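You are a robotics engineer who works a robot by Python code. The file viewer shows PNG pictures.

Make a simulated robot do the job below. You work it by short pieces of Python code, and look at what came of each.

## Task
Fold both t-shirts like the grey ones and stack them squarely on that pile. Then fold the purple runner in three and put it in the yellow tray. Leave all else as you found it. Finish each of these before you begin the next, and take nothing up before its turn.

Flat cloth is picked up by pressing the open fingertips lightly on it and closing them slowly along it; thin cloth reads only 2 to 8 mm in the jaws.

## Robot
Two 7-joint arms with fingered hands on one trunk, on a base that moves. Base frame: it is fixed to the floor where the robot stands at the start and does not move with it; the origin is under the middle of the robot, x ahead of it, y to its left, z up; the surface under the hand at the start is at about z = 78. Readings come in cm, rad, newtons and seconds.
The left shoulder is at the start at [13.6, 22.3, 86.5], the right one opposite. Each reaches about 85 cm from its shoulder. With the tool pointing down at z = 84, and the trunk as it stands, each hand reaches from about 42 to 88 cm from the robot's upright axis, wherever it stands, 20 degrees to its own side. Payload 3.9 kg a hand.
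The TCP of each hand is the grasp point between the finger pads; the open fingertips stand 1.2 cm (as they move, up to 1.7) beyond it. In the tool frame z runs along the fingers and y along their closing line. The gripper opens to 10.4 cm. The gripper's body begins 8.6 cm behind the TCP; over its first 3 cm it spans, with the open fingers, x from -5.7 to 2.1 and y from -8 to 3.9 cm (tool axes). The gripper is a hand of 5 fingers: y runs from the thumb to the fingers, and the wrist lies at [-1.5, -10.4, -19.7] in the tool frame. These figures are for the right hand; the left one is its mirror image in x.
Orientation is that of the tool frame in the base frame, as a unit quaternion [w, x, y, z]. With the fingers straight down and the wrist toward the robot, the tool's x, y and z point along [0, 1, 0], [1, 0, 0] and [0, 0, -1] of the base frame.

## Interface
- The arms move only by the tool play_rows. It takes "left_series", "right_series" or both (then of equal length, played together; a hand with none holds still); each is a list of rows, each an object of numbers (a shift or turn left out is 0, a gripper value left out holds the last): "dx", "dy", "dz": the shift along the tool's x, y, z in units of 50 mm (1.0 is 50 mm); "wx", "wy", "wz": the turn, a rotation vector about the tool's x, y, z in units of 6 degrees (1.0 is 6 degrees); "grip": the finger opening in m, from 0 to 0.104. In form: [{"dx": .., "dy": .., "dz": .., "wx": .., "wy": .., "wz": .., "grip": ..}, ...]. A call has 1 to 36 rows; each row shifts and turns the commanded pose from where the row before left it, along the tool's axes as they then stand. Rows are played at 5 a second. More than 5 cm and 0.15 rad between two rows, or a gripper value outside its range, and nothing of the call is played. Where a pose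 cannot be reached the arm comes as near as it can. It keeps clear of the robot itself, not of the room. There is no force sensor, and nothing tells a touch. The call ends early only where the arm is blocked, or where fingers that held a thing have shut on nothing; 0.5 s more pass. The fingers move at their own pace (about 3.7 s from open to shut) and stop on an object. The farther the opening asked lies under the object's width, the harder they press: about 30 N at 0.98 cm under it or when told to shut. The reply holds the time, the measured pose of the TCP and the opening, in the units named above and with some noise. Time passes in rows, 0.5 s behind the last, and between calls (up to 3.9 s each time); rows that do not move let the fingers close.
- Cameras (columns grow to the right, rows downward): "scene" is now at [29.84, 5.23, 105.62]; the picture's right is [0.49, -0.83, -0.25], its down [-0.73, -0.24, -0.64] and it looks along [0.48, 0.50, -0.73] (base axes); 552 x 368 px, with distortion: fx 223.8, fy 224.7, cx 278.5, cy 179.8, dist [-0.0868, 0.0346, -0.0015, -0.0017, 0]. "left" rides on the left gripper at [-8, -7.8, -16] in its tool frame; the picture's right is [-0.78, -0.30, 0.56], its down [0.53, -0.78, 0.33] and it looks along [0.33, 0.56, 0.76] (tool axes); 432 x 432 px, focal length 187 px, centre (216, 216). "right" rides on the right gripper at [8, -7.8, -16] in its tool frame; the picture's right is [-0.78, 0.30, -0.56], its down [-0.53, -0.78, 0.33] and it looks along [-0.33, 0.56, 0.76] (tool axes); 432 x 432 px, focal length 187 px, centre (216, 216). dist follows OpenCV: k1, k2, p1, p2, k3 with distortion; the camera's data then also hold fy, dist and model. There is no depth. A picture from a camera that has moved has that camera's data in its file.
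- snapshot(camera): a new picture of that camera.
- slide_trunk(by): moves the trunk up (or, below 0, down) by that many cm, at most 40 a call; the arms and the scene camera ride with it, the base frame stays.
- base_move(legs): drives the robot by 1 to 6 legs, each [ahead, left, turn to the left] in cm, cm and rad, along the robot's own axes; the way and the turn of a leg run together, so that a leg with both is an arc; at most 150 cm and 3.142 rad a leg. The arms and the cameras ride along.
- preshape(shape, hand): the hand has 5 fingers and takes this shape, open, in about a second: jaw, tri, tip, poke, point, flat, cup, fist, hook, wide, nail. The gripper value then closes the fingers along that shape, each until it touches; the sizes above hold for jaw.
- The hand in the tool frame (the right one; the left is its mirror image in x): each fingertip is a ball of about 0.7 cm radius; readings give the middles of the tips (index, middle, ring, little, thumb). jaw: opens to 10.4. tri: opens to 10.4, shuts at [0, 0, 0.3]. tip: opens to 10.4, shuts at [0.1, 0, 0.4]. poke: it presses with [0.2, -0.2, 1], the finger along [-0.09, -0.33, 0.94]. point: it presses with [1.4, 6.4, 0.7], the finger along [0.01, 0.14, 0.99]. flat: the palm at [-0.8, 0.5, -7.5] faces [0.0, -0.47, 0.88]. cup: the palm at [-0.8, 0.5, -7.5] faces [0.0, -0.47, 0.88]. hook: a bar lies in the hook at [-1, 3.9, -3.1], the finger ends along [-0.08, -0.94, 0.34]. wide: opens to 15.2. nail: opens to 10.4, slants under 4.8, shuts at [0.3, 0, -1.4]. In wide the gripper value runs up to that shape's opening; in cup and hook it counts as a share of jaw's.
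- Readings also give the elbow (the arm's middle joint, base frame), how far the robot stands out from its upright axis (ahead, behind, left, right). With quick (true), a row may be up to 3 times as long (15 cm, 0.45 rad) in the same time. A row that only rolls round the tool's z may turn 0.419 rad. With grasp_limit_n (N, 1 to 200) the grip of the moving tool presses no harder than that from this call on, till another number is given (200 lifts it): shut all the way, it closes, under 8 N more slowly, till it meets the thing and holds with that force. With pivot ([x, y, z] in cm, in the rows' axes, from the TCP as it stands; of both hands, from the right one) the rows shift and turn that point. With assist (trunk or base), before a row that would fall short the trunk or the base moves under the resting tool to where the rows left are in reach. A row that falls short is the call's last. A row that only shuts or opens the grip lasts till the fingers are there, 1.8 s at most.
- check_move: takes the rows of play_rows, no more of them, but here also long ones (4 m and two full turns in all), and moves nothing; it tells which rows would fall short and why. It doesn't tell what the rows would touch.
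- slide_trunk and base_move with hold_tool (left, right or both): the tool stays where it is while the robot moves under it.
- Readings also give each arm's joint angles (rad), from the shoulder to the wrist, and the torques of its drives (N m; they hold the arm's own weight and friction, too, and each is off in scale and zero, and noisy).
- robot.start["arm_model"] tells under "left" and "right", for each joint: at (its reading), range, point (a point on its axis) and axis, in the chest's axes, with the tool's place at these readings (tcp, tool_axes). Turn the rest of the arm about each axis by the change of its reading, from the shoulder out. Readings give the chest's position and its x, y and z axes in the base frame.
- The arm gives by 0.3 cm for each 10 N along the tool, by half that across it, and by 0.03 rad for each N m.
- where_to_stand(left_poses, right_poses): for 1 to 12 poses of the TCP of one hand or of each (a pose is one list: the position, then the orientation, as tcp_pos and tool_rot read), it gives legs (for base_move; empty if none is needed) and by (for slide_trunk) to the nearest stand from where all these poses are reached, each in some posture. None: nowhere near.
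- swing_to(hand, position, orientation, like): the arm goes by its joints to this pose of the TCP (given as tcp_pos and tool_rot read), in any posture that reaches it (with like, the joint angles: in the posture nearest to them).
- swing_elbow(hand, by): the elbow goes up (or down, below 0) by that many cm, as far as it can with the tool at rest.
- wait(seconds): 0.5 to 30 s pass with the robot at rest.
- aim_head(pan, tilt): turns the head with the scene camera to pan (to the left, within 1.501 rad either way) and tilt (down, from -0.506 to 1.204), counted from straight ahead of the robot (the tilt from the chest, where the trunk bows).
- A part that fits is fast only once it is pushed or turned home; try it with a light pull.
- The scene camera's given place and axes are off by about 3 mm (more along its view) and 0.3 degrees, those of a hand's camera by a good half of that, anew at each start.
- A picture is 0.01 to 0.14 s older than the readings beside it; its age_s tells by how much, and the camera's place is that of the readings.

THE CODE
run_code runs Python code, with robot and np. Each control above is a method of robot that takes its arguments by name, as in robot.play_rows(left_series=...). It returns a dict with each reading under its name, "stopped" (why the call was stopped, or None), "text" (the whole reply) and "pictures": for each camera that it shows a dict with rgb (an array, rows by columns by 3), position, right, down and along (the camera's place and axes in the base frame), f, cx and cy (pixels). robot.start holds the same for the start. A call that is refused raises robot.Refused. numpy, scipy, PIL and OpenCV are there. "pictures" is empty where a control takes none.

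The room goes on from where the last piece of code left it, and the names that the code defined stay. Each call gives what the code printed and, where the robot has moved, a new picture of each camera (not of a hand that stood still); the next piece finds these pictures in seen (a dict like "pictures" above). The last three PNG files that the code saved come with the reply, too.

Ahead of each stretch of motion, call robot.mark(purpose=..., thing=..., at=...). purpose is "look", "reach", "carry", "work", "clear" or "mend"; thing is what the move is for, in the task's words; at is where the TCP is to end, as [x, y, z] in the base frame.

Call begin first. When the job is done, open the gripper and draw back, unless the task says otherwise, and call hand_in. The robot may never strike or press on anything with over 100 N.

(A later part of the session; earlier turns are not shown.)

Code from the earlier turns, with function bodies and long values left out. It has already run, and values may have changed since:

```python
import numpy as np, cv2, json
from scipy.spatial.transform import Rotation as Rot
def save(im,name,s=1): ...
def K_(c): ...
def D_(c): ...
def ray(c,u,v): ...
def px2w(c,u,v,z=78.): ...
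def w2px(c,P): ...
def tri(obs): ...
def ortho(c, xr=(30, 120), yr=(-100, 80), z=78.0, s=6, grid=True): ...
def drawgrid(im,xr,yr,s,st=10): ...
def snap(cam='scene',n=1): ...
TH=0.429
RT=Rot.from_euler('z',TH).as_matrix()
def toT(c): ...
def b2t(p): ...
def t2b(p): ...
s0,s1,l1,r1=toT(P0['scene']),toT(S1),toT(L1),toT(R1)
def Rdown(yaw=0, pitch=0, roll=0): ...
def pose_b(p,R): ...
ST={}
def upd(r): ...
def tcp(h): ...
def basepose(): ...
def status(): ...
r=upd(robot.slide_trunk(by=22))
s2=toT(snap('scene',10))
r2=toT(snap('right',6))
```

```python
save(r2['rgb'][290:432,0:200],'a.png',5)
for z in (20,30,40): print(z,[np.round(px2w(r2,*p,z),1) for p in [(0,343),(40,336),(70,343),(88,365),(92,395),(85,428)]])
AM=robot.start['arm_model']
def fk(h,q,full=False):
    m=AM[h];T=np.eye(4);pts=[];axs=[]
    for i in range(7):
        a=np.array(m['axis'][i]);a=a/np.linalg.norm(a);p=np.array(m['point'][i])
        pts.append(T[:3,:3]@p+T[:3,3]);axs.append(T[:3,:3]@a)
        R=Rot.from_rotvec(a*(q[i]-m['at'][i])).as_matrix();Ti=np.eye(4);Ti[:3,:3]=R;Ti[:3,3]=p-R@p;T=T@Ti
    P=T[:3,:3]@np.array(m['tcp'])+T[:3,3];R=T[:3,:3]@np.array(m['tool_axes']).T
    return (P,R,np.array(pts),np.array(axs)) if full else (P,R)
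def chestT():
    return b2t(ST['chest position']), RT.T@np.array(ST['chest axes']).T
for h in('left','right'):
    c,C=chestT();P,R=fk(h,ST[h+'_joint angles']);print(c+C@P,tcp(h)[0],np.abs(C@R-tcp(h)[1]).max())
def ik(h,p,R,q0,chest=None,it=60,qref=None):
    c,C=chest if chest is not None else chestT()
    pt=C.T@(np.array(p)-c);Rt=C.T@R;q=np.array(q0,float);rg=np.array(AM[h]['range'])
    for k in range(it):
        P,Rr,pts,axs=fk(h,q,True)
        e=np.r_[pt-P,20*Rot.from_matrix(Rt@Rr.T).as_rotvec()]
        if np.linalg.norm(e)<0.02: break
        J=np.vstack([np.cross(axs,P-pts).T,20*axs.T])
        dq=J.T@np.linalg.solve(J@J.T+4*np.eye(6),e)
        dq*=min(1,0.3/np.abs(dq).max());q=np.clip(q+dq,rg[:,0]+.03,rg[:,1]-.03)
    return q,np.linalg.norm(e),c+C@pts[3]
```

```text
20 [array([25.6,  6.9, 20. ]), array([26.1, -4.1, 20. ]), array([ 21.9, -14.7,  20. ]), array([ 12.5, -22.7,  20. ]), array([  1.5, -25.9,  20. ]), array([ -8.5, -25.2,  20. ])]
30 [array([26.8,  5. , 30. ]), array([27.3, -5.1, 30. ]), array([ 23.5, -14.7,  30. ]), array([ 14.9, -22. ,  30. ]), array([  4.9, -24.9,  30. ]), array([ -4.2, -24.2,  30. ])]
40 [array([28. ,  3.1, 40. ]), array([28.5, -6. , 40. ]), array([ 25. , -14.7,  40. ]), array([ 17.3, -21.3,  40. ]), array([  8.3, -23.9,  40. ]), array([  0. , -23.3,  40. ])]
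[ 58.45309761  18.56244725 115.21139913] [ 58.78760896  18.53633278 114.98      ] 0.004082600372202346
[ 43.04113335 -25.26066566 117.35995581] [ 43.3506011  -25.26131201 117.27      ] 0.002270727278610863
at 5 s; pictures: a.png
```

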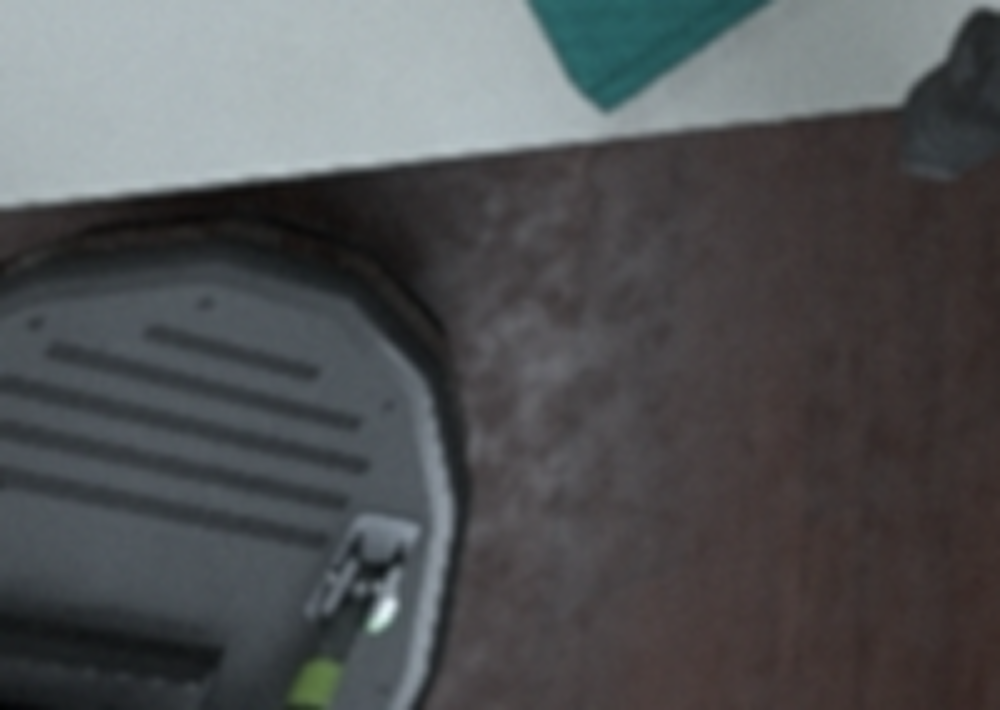

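```python
from scipy.spatial.transform import Slerp
from scipy.interpolate import CubicSpline, PchipInterpolator
CMD={}
def sync(hs=('left','right')):
    for h in hs: CMD[h]=tcp(h)
sync()
def mkrows(start,poses):
    p0,R0=start;rows=[]
    for w in poses:
        p,R=np.array(w[0],float),w[1]
        d=R0.T@(p-p0)/5;wv=np.degrees(Rot.from_matrix(R0.T@R).as_rotvec())/6
        row=dict(dx=d[0],dy=d[1],dz=d[2],wx=wv[0],wy=wv[1],wz=wv[2]);row={k:float(v) for k,v in row.items()}
        if len(w)>2 and w[2] is not None: row['grip']=float(w[2])/100
        rows.append(row);p0,R0=p,R
    return rows
def chest_at(bu,bv,hd,s):
    f=(s-2.8)/22;x=10.37+f*(-10.9);z=88.23+f*25.1;bow=26.7-22.3*f
    if s>24.8: x=-0.53-min(s-24.8,4)*0.5;bow=max(0,4.4-(s-24.8));z=113.33+(s-24.8)*1.03
    Z=Rot.from_euler('z',hd).as_matrix()
    return np.array([bu,bv,0])+Z@np.array([x,0.15,z]),Z@Rot.from_euler('y',bow,degrees=True).as_matrix()
def check(L=None,R=None,stand=None,short=True):
    kw={}
    for h,W in(('left',L),('right',R)):
        if W is None: continue
        if stand is not None:
            c1,C1=chest_at(*stand);c0,C0=chestT();M=C0@C1.T
            W=[(c0+M@(np.array(w[0])-c1),M@w[1]) for w in W]
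        kw[h+'_series']=mkrows(CMD[h],[w[:2] for w in W])
    t=robot.check_move(**kw)['text']
    if short: t=' | '.join(l[:230] for l in t.split('\n') if 'fingertips' not in l)
    return t
D=Rdown
for stand in [(3,-55,0,13),(6,-55,0,18),(8,-58,0,24.8),(0,-55,0,8),(5,-62,0,13)]:
    L=[([45,-26,95],D()),([38.5,-26.5,79.5],D(20)),([45,-26,97],D(20)),([60,-26,101],D(10)),([82.5,-26.5,81],D(0,10))]
    R=[([50,-76,95],D()),([50,-76,79.5],D()),([53,-76,87],D()),([60,-76,90],D()),([71,-76,81],D())]
    print(stand,check(L,R,stand))
for stand in [(18,-52,0,13),(20,-52,0,13),(16,-52,0,5),(20,-52,0,8)]:
    L=[([85,-26,95],D()),([106,-27,79.5],D(-20)),([88,-26,101],D()),([68,-26.5,81],D())]
    R=[([85,-76,95],D()),([98.5,-76,79.5],D()),([88,-76,90],D()),([78,-76,81],D())]
    print(stand,check(L,R,stand))
```

```text
(3, -55, 0, 13) left hand would fall short: row 2, 3 (row 2: joint 4 at its end (1 is at the shoulder); short by 10.5 cm and 0.209 rad; another posture of the arm reaches the last pose; with assist the robot looks for a place from which the rows 
(6, -55, 0, 18) left hand would fall short: row 2, 3 (row 2: joint 4 at its end (1 is at the shoulder); short by 14.3 cm and 0.297 rad; another posture of the arm reaches the last pose; with assist the robot looks for a place from which the rows 
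(8, -58, 0, 24.8) left hand would fall short: row 2, 3 (row 2: joint 4 at its end (1 is at the shoulder); short by 11.6 cm and 0.244 rad; another posture of the arm reaches the last pose; with assist the robot looks for a place from which the rows 
(0, -55, 0, 8) left hand would fall short: row 2, 3 (row 2: joint 4 at its end (1 is at the shoulder); short by 6.3 cm and 0.122 rad; another posture of the arm reaches the last pose; with assist the robot looks for a place from which the rows a
(5, -62, 0, 13) left hand would fall short: row 2, 3 (row 2: joint 4 at its end (1 is at the shoulder); short by 8.9 cm and 0.192 rad; another posture of the arm reaches the last pose; with assist the robot looks for a place from which the rows a
(18, -52, 0, 13) left hand would fall short: row 2, 3 (row 2: the arm is stretched; short by 8.2 cm and 0.105 rad; another posture of the arm reaches the last pose; with assist the robot looks for a place from which the rows are in reach)
(20, -52, 0, 13) left hand would fall short: row 2, 3 (row 2: the arm is stretched; short by 5.7 cm and 0.07 rad; another posture of the arm reaches the last pose; with assist the robot looks for a place from which the rows are in reach)
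(16, -52, 0, 5) left hand would fall short: row 2, 3 (row 2: joint 4 at its end (1 is at the shoulder); short by 8.0 cm and 0.105 rad; another posture of the arm reaches the last pose; with assist the robot looks for a place from which the rows a
(20, -52, 0, 8) left hand would fall short: row 2 (row 2: the arm is stretched; short by 3.6 cm and 0.052 rad; another posture of the arm reaches the last pose; with assist the robot looks for a place from which the rows are in reach)
at 5 s; pictures: scene
```

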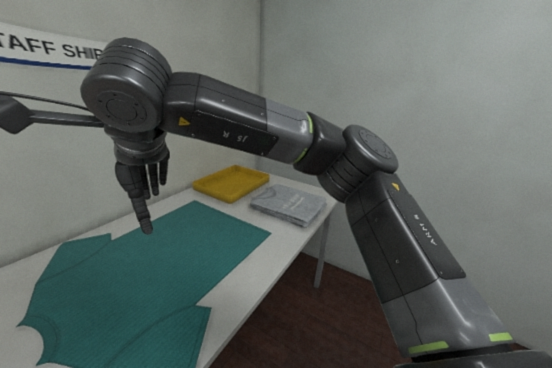

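```python
for q4 in (0.04,0.2,0.4,0.6,1.0,1.5,2.0,2.3,2.5):
    q=np.array(AM['left']['at']);q[3]=q4;P,R,pts,ax=fk('left',q,True);print(q4,np.round(np.linalg.norm(pts[5]-pts[1]),1),np.round(R.T@(pts[5]-P),1))
def wdist(h,p,R,stand):
    c,C=chest_at(*stand);sg=1 if h=='left' else -1
    return np.linalg.norm(np.array(p)+R@np.array([1.5*sg,-10.4,-19.7])-(c+C@np.array([3.7,22.3*sg,0])))
print(robot.check_move(right_series=[{'dy':8}])['text'])
```

```text
0.04 63.1 [  1.5 -10.5 -19.7]
0.2 63.1 [  1.5 -10.5 -19.7]
0.4 62.5 [  1.5 -10.5 -19.7]
0.6 61.4 [  1.5 -10.5 -19.7]
1.0 57.2 [  1.5 -10.5 -19.7]
1.5 48.9 [  1.5 -10.5 -19.7]
2.0 37.5 [  1.5 -10.5 -19.7]
2.3 29.5 [  1.5 -10.5 -19.7]
2.5 23.8 [  1.5 -10.5 -19.7]
right hand would fall short: row 1 (row 1: the arm is stretched; short by 20.0 cm and 0.0 rad; no clear posture reaches the last pose from here; it does with the base 30.0 cm ahead and 0.0 to the left; with assist the robot looks for a place from which the rows are in reach)
right fingertips at the last pose, as now bent (base frame): [[95.5, -4.5, 117.2], [95.6, -6.2, 117.1], [95.6, -7.9, 117.5], [95.4, -9.4, 119.4], [83.8, -5.1, 117.3]]
at 5 s; pictures: scene
```

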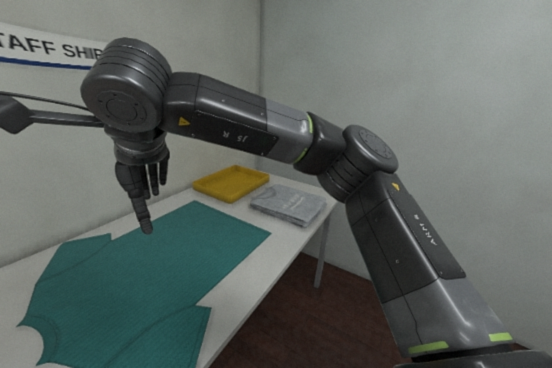

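```python
for stand in [(-8,-52,0,36),(-10,-52,0,36),(-8,-57,0,36),(-10,-57,0,30),(-12,-60,0,24.8),(-6,-57,0,38)]:
    L=[([45,-26,95],D()),([38.5,-26.5,79.5],D(10)),([16.5,-26.5,83],D(10)),([23,-26,96],D(10)),([38,-26,101],D(10)),([52,-26,96],D(10)),([60.5,-26.5,81],D(10,0))]
    R=[([50,-76,95],D()),([50,-76,79.5],D()),([28,-76,81],D()),([31,-76,87],D()),([38,-76,90],D()),([45,-76,87],D()),([49,-76,81],D())]
    print(stand,[round(wdist('left',*w,stand)) for w in L],check(L,R,stand))
```

```text
(-8, -52, 0, 36) [43, 43, 26, 22, 35, 49, 62] left hand would fall short: row 4, 5 (row 4: joint 4 at its end (1 is at the shoulder); short by 10.5 cm and 0.0 rad; another posture of the arm reaches the last pose; with assist the robot looks for a place from which the rows ar | right hand would fall short: row 3, 4 (row 3: joint 5 at its end (1 is at the shoulder); short by 5.0 cm and 0.0 rad; another posture of the arm reaches the last pose; with assist the robot looks for a place from which the rows ar
(-10, -52, 0, 36) [45, 45, 27, 23, 37, 51, 64] left hand would fall short: row 4 (row 4: joint 4 at its end (1 is at the shoulder); short by 5.8 cm and 0.0 rad; another posture of the arm reaches the last pose; with assist the robot looks for a place from which the rows are in | right hand would fall short: row 3 (row 3: joint 5 at its end (1 is at the shoulder); short by 2.9 cm and 0.0 rad; another posture of the arm reaches the last pose; with assist the robot looks for a place from which the rows are i
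(-8, -57, 0, 36) [44, 44, 27, 23, 36, 50, 62] left hand would fall short: row 4 (row 4: joint 4 at its end (1 is at the shoulder); short by 7.2 cm and 0.0 rad; another posture of the arm reaches the last pose; with assist the robot looks for a place from which the rows are in | right hand would fall short: row 3, 4 (row 3: joint 5 at its end (1 is at the shoulder); short by 5.0 cm and 0.0 rad; another posture of the arm reaches the last pose; with assist the robot looks for a place from which the rows ar
(-10, -57, 0, 30) [45, 42, 23, 23, 37, 51, 62] left hand would fall short: row 3, 4, 5 (row 3: joint 4 at its end (1 is at the shoulder); short by 1.0 cm and 0.0 rad; another posture of the arm reaches the last pose; with assist the robot looks for a place from which the rows 
(-12, -60, 0, 24.8) [45, 41, 21, 24, 39, 52, 61] left hand would fall short: row 3, 4 (row 3: joint 4 at its end (1 is at the shoulder); short by 3.5 cm and 0.0 rad; another posture of the arm reaches the last pose; with assist the robot looks for a place from which the rows are
(-6, -57, 0, 38) [42, 44, 28, 22, 34, 48, 61] left hand would fall short: row 4 (row 4: joint 4 at its end (1 is at the shoulder); short by 6.7 cm and 0.0 rad; another posture of the arm reaches the last pose; with assist the robot looks for a place from which the rows are in | right hand would fall short: row 3, 4 (row 3: joint 5 at its end (1 is at the shoulder); short by 9.2 cm and 0.0 rad; another posture of the arm reaches the last pose; with assist the robot looks for a place from which the rows ar
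at 5 s; pictures: scene
```

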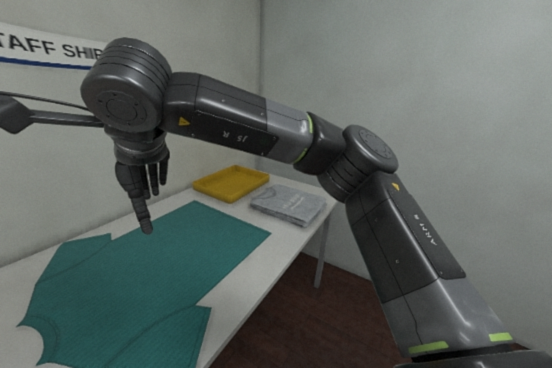

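```python
robot.mark(purpose='look',thing='floor beside the table',at=ST['right_tcp_pos'])
r=upd(robot.aim_head(pan=-1.5,tilt=0.75))
s3=toT(snap('scene',3))
save(np.hstack([ortho(s3,(-130,50),(-170,30),z=0,s=2.5),ortho(r2,(-130,50),(-170,30),z=0,s=2.5)]),'a.png')
```

```text
at 7 s; pictures: scene, a.png
```

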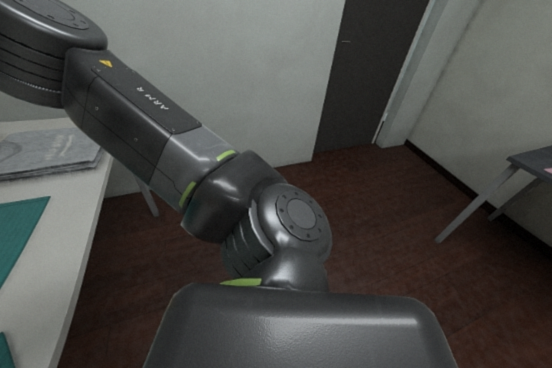

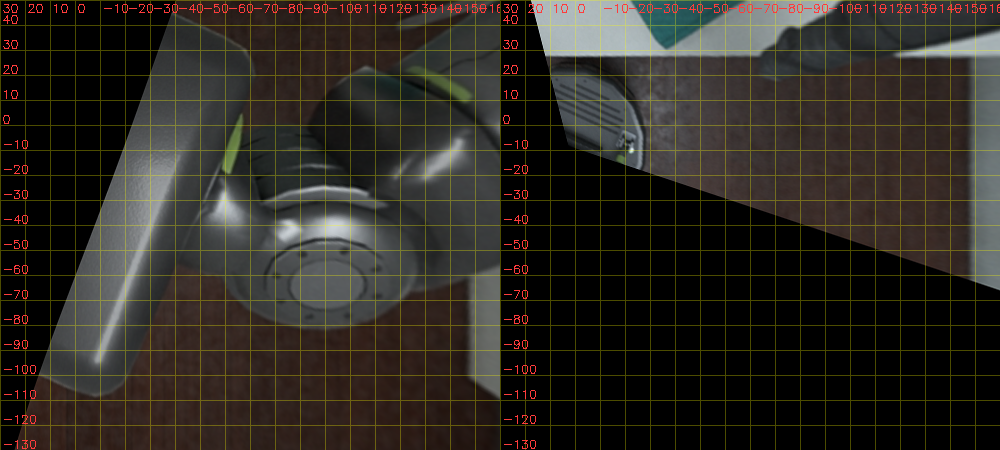

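```python
def leg_to(u,v,hd):
    b=basepose();d=Rot.from_euler('z',-b[2]).as_matrix()[:2,:2]@(np.array([u,v])-b[:2]);t=hd-b[2]
    if abs(t)>1e-4:
        V=np.array([[np.sin(t),-(1-np.cos(t))],[1-np.cos(t),np.sin(t)]])/t;d=np.linalg.solve(V,d)
    return [float(d[0]),float(d[1]),float(t)]
def drive(u,v,hd=0.,**kw):
    b0=basepose()
    r=upd(robot.base_move(legs=[leg_to(u,v,hd)],**kw));sync()
    if r['stopped']: print('STOPPED',r['text'][:400])
    return r
def mark(purpose,thing,at): robot.mark(purpose=purpose,thing=thing,at=[round(float(x),1) for x in t2b(at)])
mark('reach','teal t-shirt',[38.5,-26.5,79.5])
upd(robot.aim_head(pan=0,tilt=0.62))
r=drive(-22,-58,0);status()
s4=toT(snap('scene',6))
save(ortho(s4,(25,120),(-135,20),s=7),'a.png')
```

```text
t 12.7 stopped None base [-2.1365e+01 -5.6470e+01  1.6000e-02] chest [-22.  -56.4 113.3] bow 4.3 trunk [-24.9, 14.3] out [57.0, 39.0, 60.0, 40.0] head [-0.002, 0.621]
left [ 23.85 -14.77 115.14] z [ 0.  0. -1.] y [1.   0.01 0.  ] grip 10.36 elbow [ -6.  -4. 114.] q [ 1.59  1.22 -0.74  1.74  1.37 -1.76  0.41]
right [ 28.53 -60.94 117.42] z [-0. -0. -1.] y [ 1.    0.01 -0.  ] grip 10.36 elbow [ 10. -90. 127.] q [ 2.1   0.42 -1.39  1.63 -1.74  1.68 -1.96]
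at 13 s; pictures: scene, right, left, a.png
```

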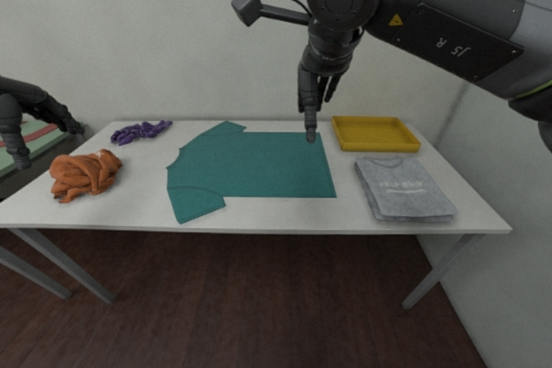

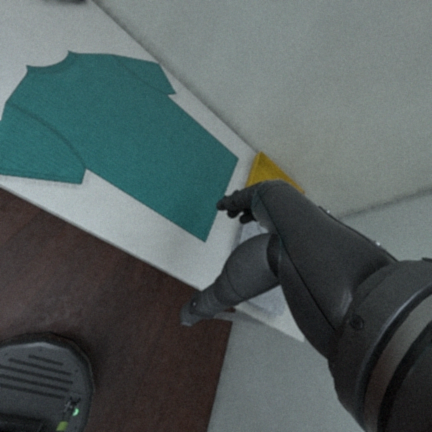

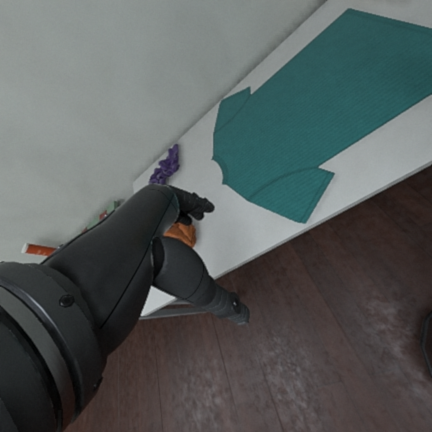

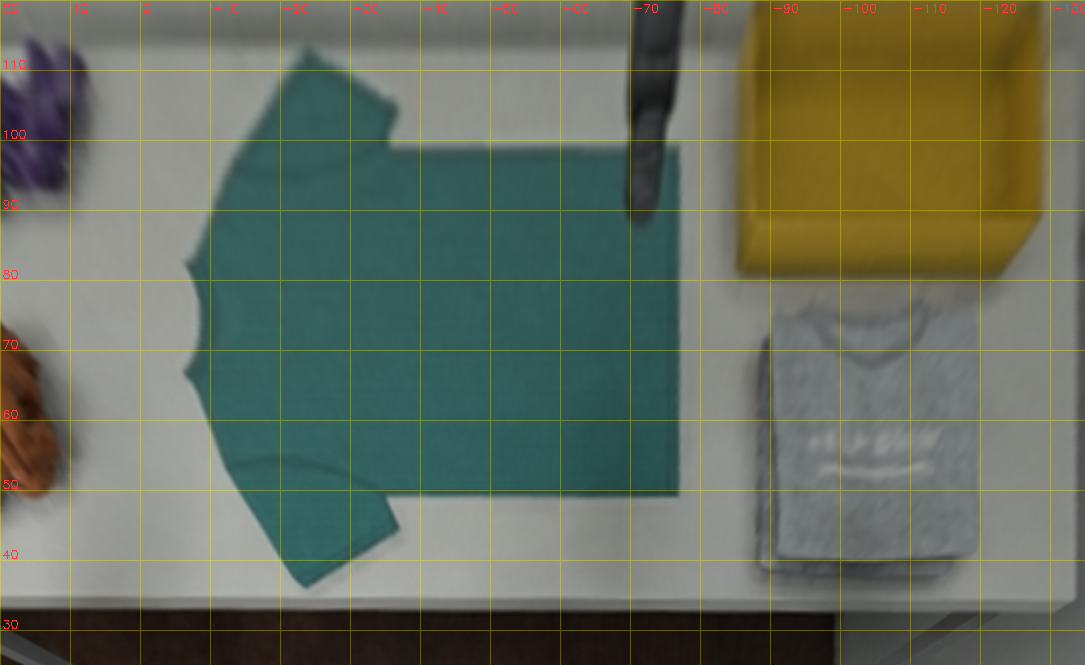

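```python
ims=[]
for z in (81,81.7):
    ims.append(np.hstack([ortho(c,(32,78),(-122,-82),z=z,s=9) for c in (s1,s2,s4)]))
im=np.vstack(ims).astype(float);im=np.clip((im-40)*2,0,255).astype(np.uint8)
save(im,'a.png')
```

```text
at 13 s; pictures: a.png
```

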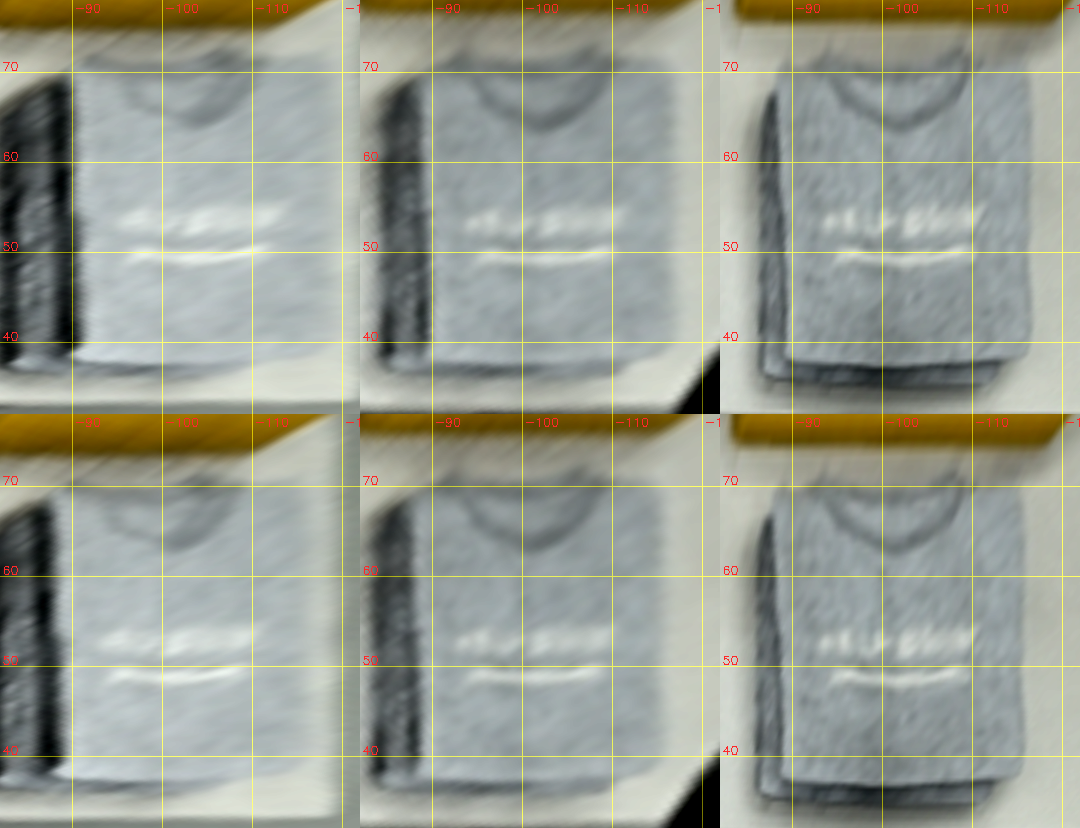

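```python
def curve(start,W,smooth=True):
    P=np.array([start[0]]+[np.array(w[0],float) for w in W]);Rs=Rot.from_matrix([start[1]]+[w[1] for w in W])
    seg=np.linalg.norm(np.diff(P,axis=0),axis=1);ang=(Rs[:-1].inv()*Rs[1:]).magnitude()
    return P,Rs,seg,ang
def dense(L=None,R=None,step=4.,rstep=0.12,smooth=True,ease=True,n=None):
    # L,R: equally long waypoint lists (p,R[,grip]); returns row poses for each hand
    Ws={h:W for h,W in(('left',L),('right',R)) if W is not None}
    cv={h:curve(CMD[h],W) for h,W in Ws.items()}
    cost=np.max([np.maximum(c[2]/step,c[3]/rstep) for c in cv.values()],0)+1e-3
    T=np.r_[0,np.cumsum(cost)]
    N=n or int(np.ceil(T[-1]*(1.15 if ease else 1)))+(1 if ease else 0)
    while True:
        x=np.arange(1,N+1)/N
        if ease and N>2:
            vel=np.ones(N);k=min(2,N//3+0);
            for i in range(k): vel[i]=vel[-1-i]=(i+1)/(k+1)
            x=np.cumsum(vel)/vel.sum()
        t=np.clip(x*T[-1],0,T[-1]);out={};ok=True
        for h,(P,Rs,seg,ang) in cv.items():
            pp=PchipInterpolator(T,P)(t) if (smooth and len(P)>2) else np.stack([np.interp(t,T,P[:,i]) for i in range(3)],1)
            rr=Slerp(T,Rs)(t);idx=np.clip(np.searchsorted(T,t-1e-9)-1,0,len(T)-2)
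            out[h]=[(pp[i],rr[i].as_matrix(),Ws[h][idx[i]][2] if len(Ws[h][idx[i]])>2 else None) for i in range(N)]
            c2=curve(CMD[h],out[h])
            if c2[2].max()>max(4.9,step*1.2) or c2[3].max()>max(0.147,rstep*1.2): ok=False
        if ok: return out
        N+=1
LOG=[]
def play(out,**kw):
    N=len(next(iter(out.values())));r=None
    nch=int(np.ceil(N/36));sz=int(np.ceil(N/nch))
    for a in range(0,N,sz):
        args={h+'_series':mkrows(CMD[h],W[a:a+sz]) for h,W in out.items()}
        r=upd(robot.play_rows(**args,**kw))
        if r['stopped']:
            print('STOPPED:',r['stopped'],'|',r['text'][:500]);sync();return r
        for h,W in out.items():
            w=W[a:a+sz][-1];CMD[h]=(np.array(w[0],float),w[1])
    return r
def checkrows(out):
    N=len(next(iter(out.values())));k=int(np.ceil(N/36));idx=sorted(set(list(range(k-1,N,k))+[N-1]))[-36:]
    t=robot.check_move(**{h+'_series':mkrows(CMD[h],[W[i][:2] for i in idx]) for h,W in out.items()})['text']
    return ('fall short' not in t),' | '.join(l[:330] for l in t.split('\n') if 'fingertips' not in l)
def go(L=None,R=None,step=4.,rstep=0.12,smooth=True,ease=True,n=None,hold=0,force=False,**kw):
    out=dense(L,R,step,rstep,smooth,ease,n)
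    for h in out: out[h]+= [out[h][-1]]*hold
    ok,t=checkrows(out)
    if not ok and not force: raise RuntimeError('check: '+t)
    return play(out,**kw)
def err():
    for h in('left','right'):
        p,R=tcp(h);print(h,'meas',np.round(p,2),'meas-cmd',np.round(p-CMD[h][0],2),'rot',round(Rot.from_matrix(CMD[h][1].T@R).magnitude(),3),'grip',ST[h+'_grip_width'])
def tips(h):
    p,R=tcp(h);return p+np.array(ST[h+'_fingertips'])@R.T
A=np.array([36,-23.6]);nrm=np.array([0.844,0.536]);alo=np.array([0.536,-0.844])
gL=A+3.2*alo+3.4*nrm; gR=np.array([49.2+3.4,-77+3.0]);print(gL,gR)
print(check([([*gL,85],D(30)),([*gL,79.3],D(30)),([gL[0]-22,gL[1],82],D(30))],[([*gR,85],D()),([*gR,79.3],D()),([gR[0]-22,gR[1],81],D())]))
print(check([([*gL,85],D(20)),([*gL,79.3],D(20)),([gL[0]-22,gL[1],82],D(10))],[([*gR,85],D()),([*gR,79.3],D()),([gR[0]-22,gR[1],81],D())],stand=(-21.4,-56.5,0,20)))
```

```text
[ 40.5848 -24.4784] [ 52.6 -74. ]
every row is in reach
every row is in reach
at 13 s; pictures: scene
```

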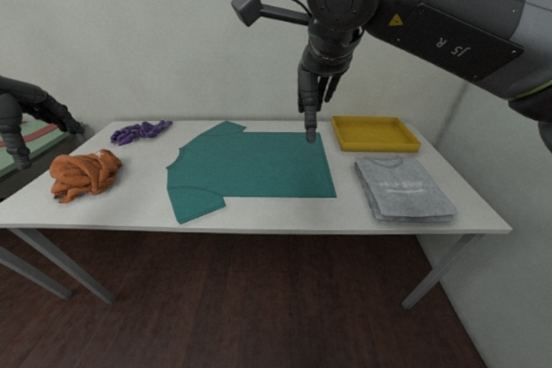

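```python
mark('reach','teal t-shirt',[*gL,79.3])
upd(robot.slide_trunk(by=-7));sync()
r=go([([*gL,82],D(30),3.6)],[([*gR,82],D(),3.6)],hold=1)
status();err();print(ST['left_fingertips'],ST['right_fingertips'])
def look(xr=(15,120),yr=(-135,20),s=7,z=78,name='a.png',n=4,cam='scene'):
    c=toT(snap(cam,n));save(ortho(c,xr,yr,z=z,s=s),name);return c
s5=look()
```

```text
t 18.1 stopped None base [-2.1365e+01 -5.6470e+01  1.6000e-02] chest [-19.3 -56.4 106. ] bow 9.5 trunk [-17.9, 21.3] out [80.0, 42.0, 52.0, 41.0] head [-0.002, 0.621]
left [ 40.43 -24.52  81.87] z [-0.  0. -1.] y [ 0.87  0.5  -0.  ] grip 3.57 elbow [  6. -13.  94.] q [ 1.21  0.76 -0.89  1.6   0.6  -1.57  1.08]
right [ 52.51 -74.01  81.9 ] z [-0.  0. -1.] y [ 1. -0. -0.] grip 3.6 elbow [ 15. -90. 103.] q [ 1.64  0.43 -1.5   0.98 -2.05  1.02 -2.46]
left meas [ 40.43 -24.52  81.87] meas-cmd [-0.16 -0.04 -0.13] rot 0.005 grip 3.57
right meas [ 52.51 -74.01  81.9 ] meas-cmd [-0.09 -0.01 -0.1 ] rot 0.005 grip 3.6
[[-0.68, 2.51, 0.34], [1.12, 2.51, 0.4], [2.69, 2.6, 0.01], [4.15, 2.73, -1.13], [0.01, -2.63, 0.37]] [[0.6, 2.51, 0.38], [-1.07, 2.42, 0.46], [-2.66, 2.61, -0.02], [-4.22, 2.75, -1.2], [0.0, -2.65, 0.35]]
at 18 s; pictures: scene, right, left, a.png
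```

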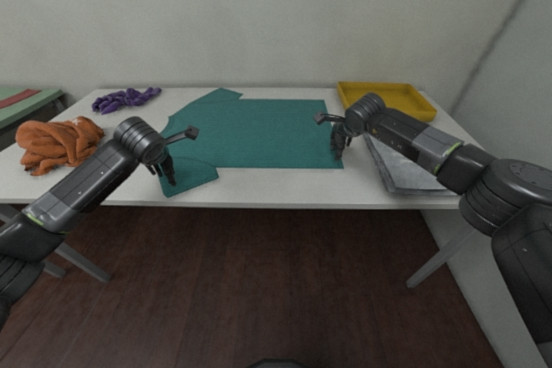

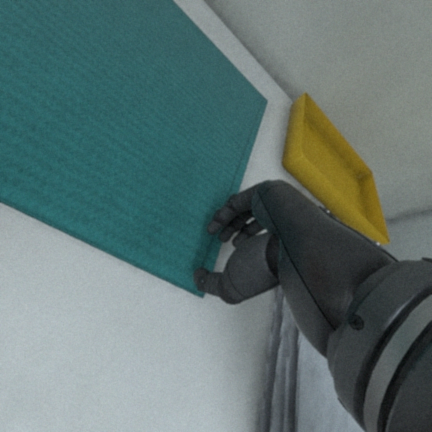

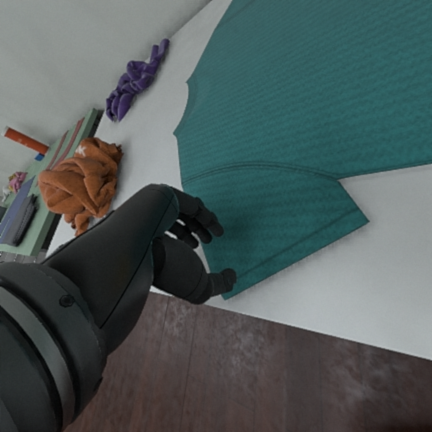

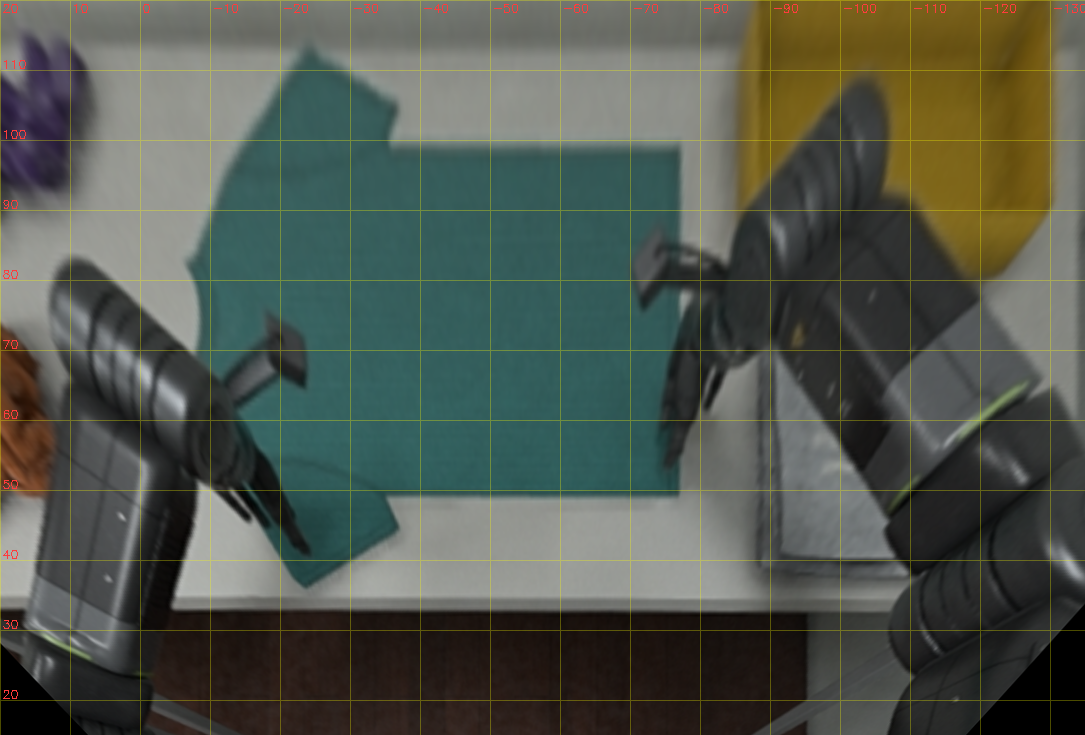

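```python
def handview(h,z=78.2,half=14,s=16,ctr=None,n=3):
    c=toT(snap(h,n));p=tcp(h)[0] if ctr is None else ctr
    xr=(round(p[0])-half,round(p[0])+half);yr=(round(p[1])-half,round(p[1])+half)
    im=drawgrid(ortho(c,xr,yr,z=z,s=s,grid=False),xr,yr,s,5)
    for t in tips(h): cv2.circle(im,(int((yr[1]-t[1])*s),int((xr[1]-t[0])*s)),int(.7*s),(255,0,255),1)
    return im
save(np.hstack([handview('left'),handview('right')]),'a.png')
tq0={h:np.array(ST[h+'_joint torques']) for h in('left','right')}
```

```text
at 18 s; pictures: a.png
```

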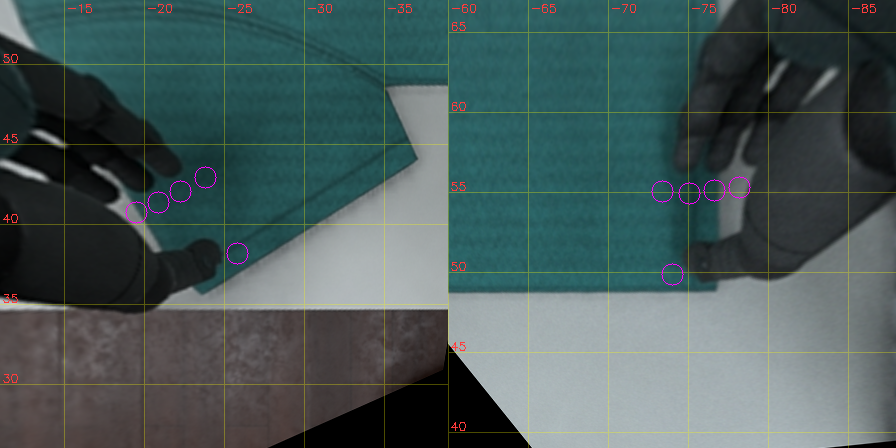

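```python
def force(h,t0):
    c,C=chestT();P,R,pts,axs=fk(h,ST[h+'_joint angles'],True)
    J=np.cross(axs,P-pts)/100
    return np.round(-C@np.linalg.lstsq(J,np.array(ST[h+'_joint torques'])-t0,rcond=None)[0],1)
r=go([([*gL,79.15],D(30))],[([*gR,79.15],D())],step=1.2)
err();print([force(h,tq0[h]) for h in('left','right')]);print(ST['left_fingertips'],ST['right_fingertips'])
```

```text
left meas [ 40.44 -24.5   79.36] meas-cmd [-0.14 -0.02  0.21] rot 0.002 grip 3.6
right meas [ 52.62 -74.05  79.33] meas-cmd [ 0.02 -0.05  0.18] rot 0.006 grip 3.6
[array([-0.2, -1. ,  8.5]), array([-1.1, -0.8,  5.4])]
[[-0.68, 2.51, 0.34], [1.12, 2.51, 0.4], [2.69, 2.6, 0.01], [4.15, 2.73, -1.13], [0.01, -2.63, 0.37]] [[0.6, 2.51, 0.38], [-1.07, 2.42, 0.46], [-2.66, 2.61, -0.02], [-4.22, 2.75, -1.2], [0.0, -2.65, 0.35]]
at 19 s; pictures: scene, right, left
```

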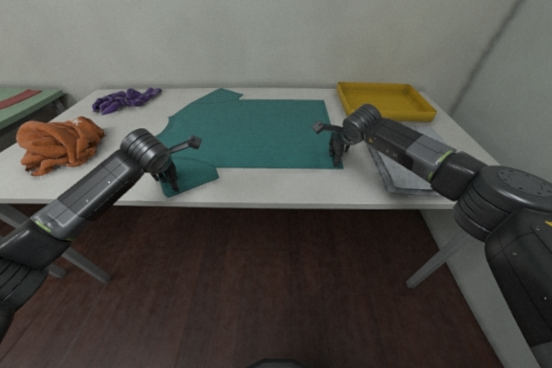

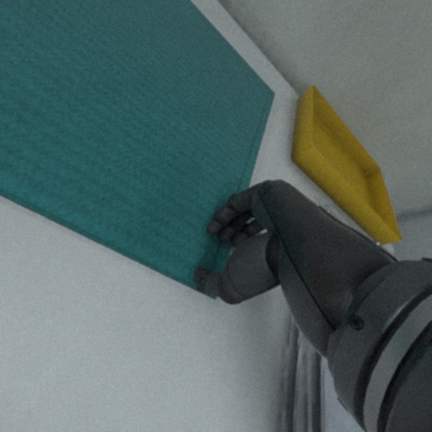

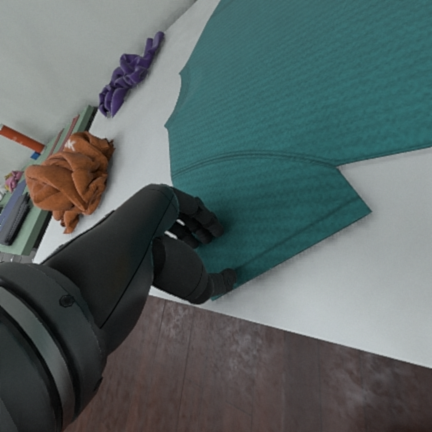

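```python
def grip(hs,seq,**kw):
    return play({h:[(CMD[h][0],CMD[h][1],g) for g in seq] for h in hs},**kw)
BOTH=('left','right')
r=grip(BOTH,[3.1,2.6,2.1,1.6,1.2,0,0])
err();print([force(h,tq0[h]) for h in BOTH]);print(ST['left_fingertips'],ST['right_fingertips'],ST['t'])
def closeup(name='b.png',s=4,n=3):
    a=snap('left',n)['rgb'][170:340,150:320];b=snap('right',n)['rgb'][170:340,112:282]
    im=(255*(np.hstack([a,b])/255.)**0.7).astype(np.uint8);save(im,name,s)
closeup()
```

```text
left meas [ 40.5  -24.51  79.29] meas-cmd [-0.09 -0.03  0.14] rot 0.002 grip 0.66
right meas [ 52.56 -74.03  79.28] meas-cmd [-0.04 -0.03  0.13] rot 0.005 grip 0.84
[array([ 2.8, -0.9,  6.6]), array([1. , 0. , 4.2])]
[[-0.83, 0.87, 0.29], [1.07, 0.99, 0.31], [2.79, 0.65, -0.04], [4.33, 0.81, -1.2], [0.07, 0.19, -0.14]] [[0.81, 1.08, 0.28], [-1.1, 0.96, 0.29], [-2.72, 0.78, 0.15], [-4.28, 0.89, -1.2], [0.05, 0.09, -0.17]] 21.6
at 23 s; pictures: scene, right, left, b.png
```

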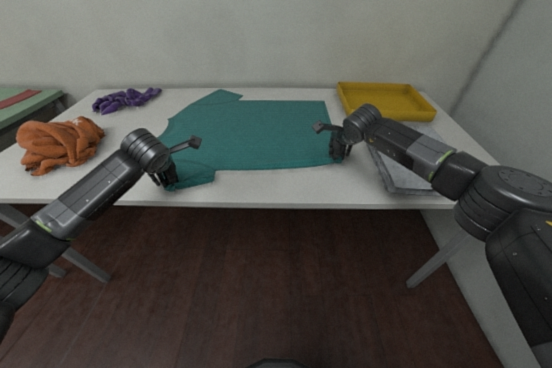

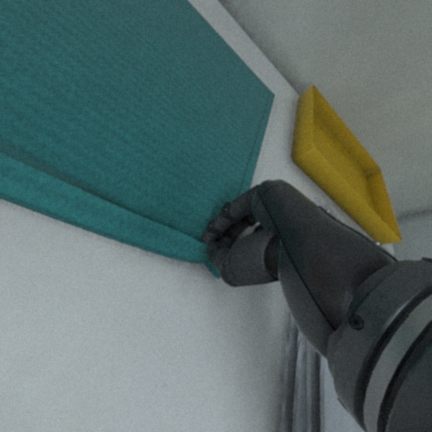

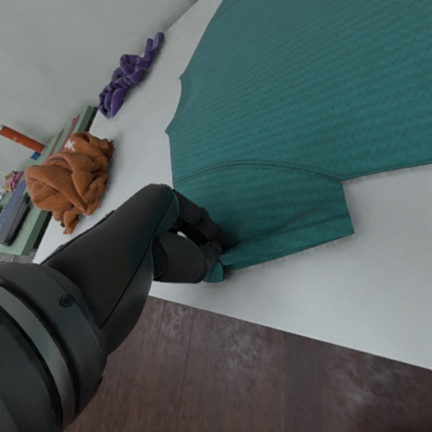

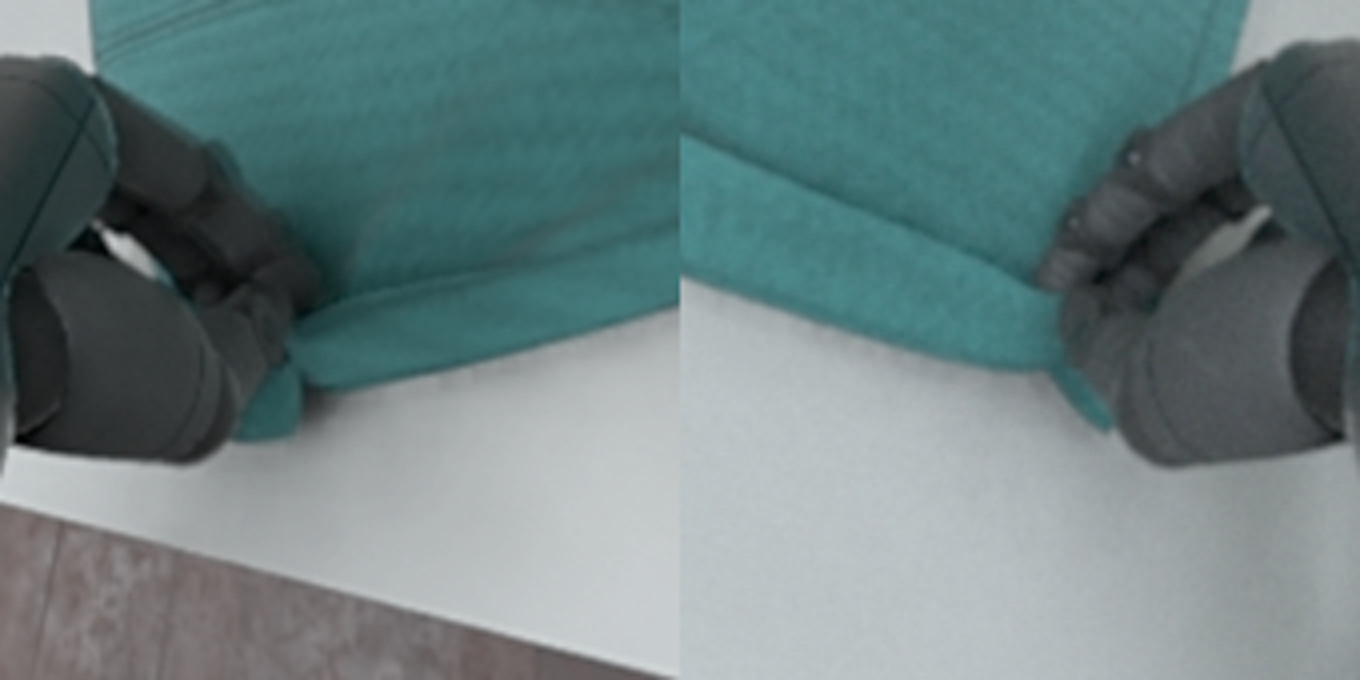

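```python
mark('work','teal t-shirt',[gL[0]-21,gL[1],82])
r=go([([gL[0]-1.5,gL[1],81],D(30)),([gL[0]-8,gL[1],82],D(25))],[([gR[0]-1.5,gR[1],80.7],D()),([gR[0]-8,gR[1],81.3],D())],step=2)
err();s5=look();closeup()
```

```text
left meas [ 32.48 -24.49  81.9 ] meas-cmd [-0.11 -0.01 -0.1 ] rot 0.01 grip 0.03
right meas [ 44.54 -74.07  81.18] meas-cmd [-0.06 -0.07 -0.12] rot 0.005 grip 0.03
at 26 s; pictures: scene, right, left, a.png, b.png
```

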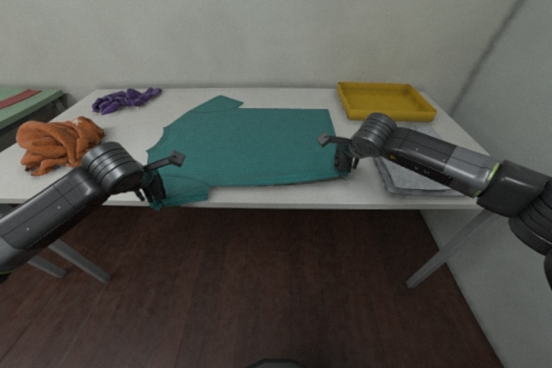

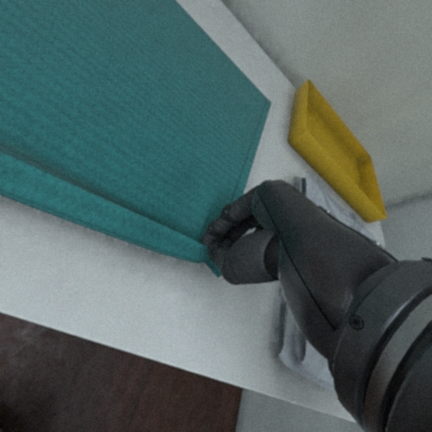

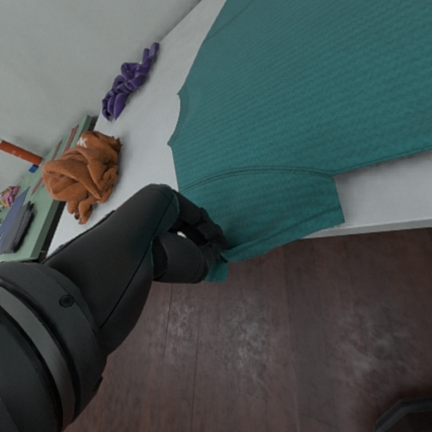

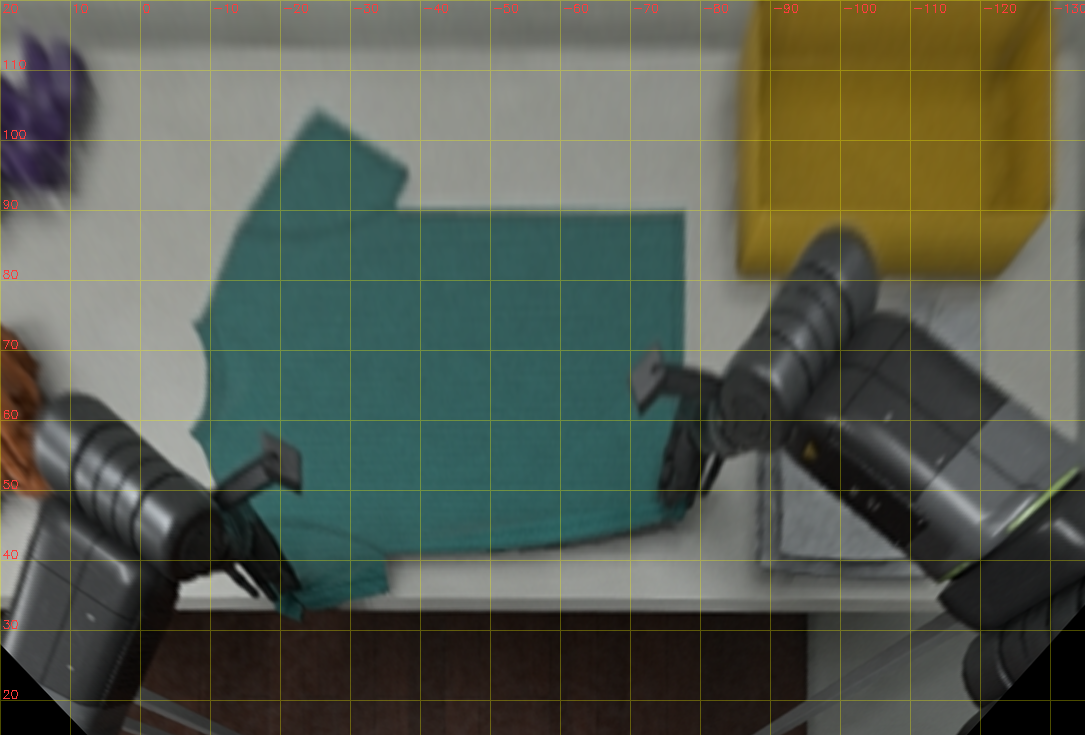

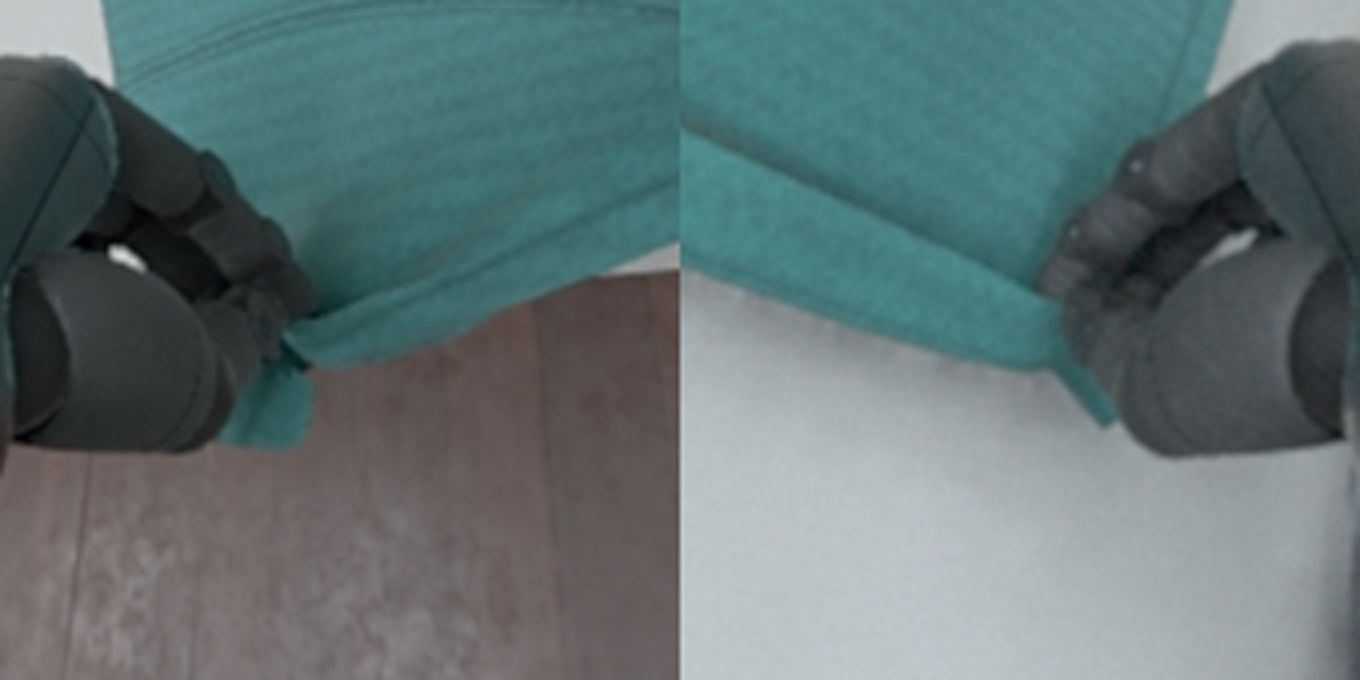

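```python
r=go([([gL[0]-20,gL[1]+0.5,85],D(15))],[([gR[0]-20.5,gR[1],83],D())],step=2.5)
err();s5=look((10,110));status()
```

```text
left meas [ 20.48 -23.97  84.87] meas-cmd [-0.11  0.01 -0.13] rot 0.008 grip 0.03
right meas [ 32.01 -74.03  82.96] meas-cmd [-0.09 -0.03 -0.04] rot 0.005 grip 0.03
t 27.8 stopped None base [-2.1365e+01 -5.6470e+01  1.6000e-02] chest [-19.5 -56.4 106. ] bow 9.4 trunk [-17.9, 21.3] out [58.0, 42.0, 61.0, 53.0] head [-0.002, 0.621]
left [ 20.48 -23.97  84.87] z [-0.01  0.   -1.  ] y [ 0.97  0.26 -0.01] grip 0.03 elbow [ -9.  -2. 100.] q [ 0.91  1.34 -0.7   2.37  0.9  -1.49  1.17]
right [ 32.01 -74.03  82.96] z [-0.  0. -1.] y [ 1. -0. -0.] grip 0.03 elbow [   7. -102.  103.] q [ 1.62  0.88 -1.52  2.01 -2.25  1.31 -1.91]
at 28 s; pictures: scene, right, left, a.png
```

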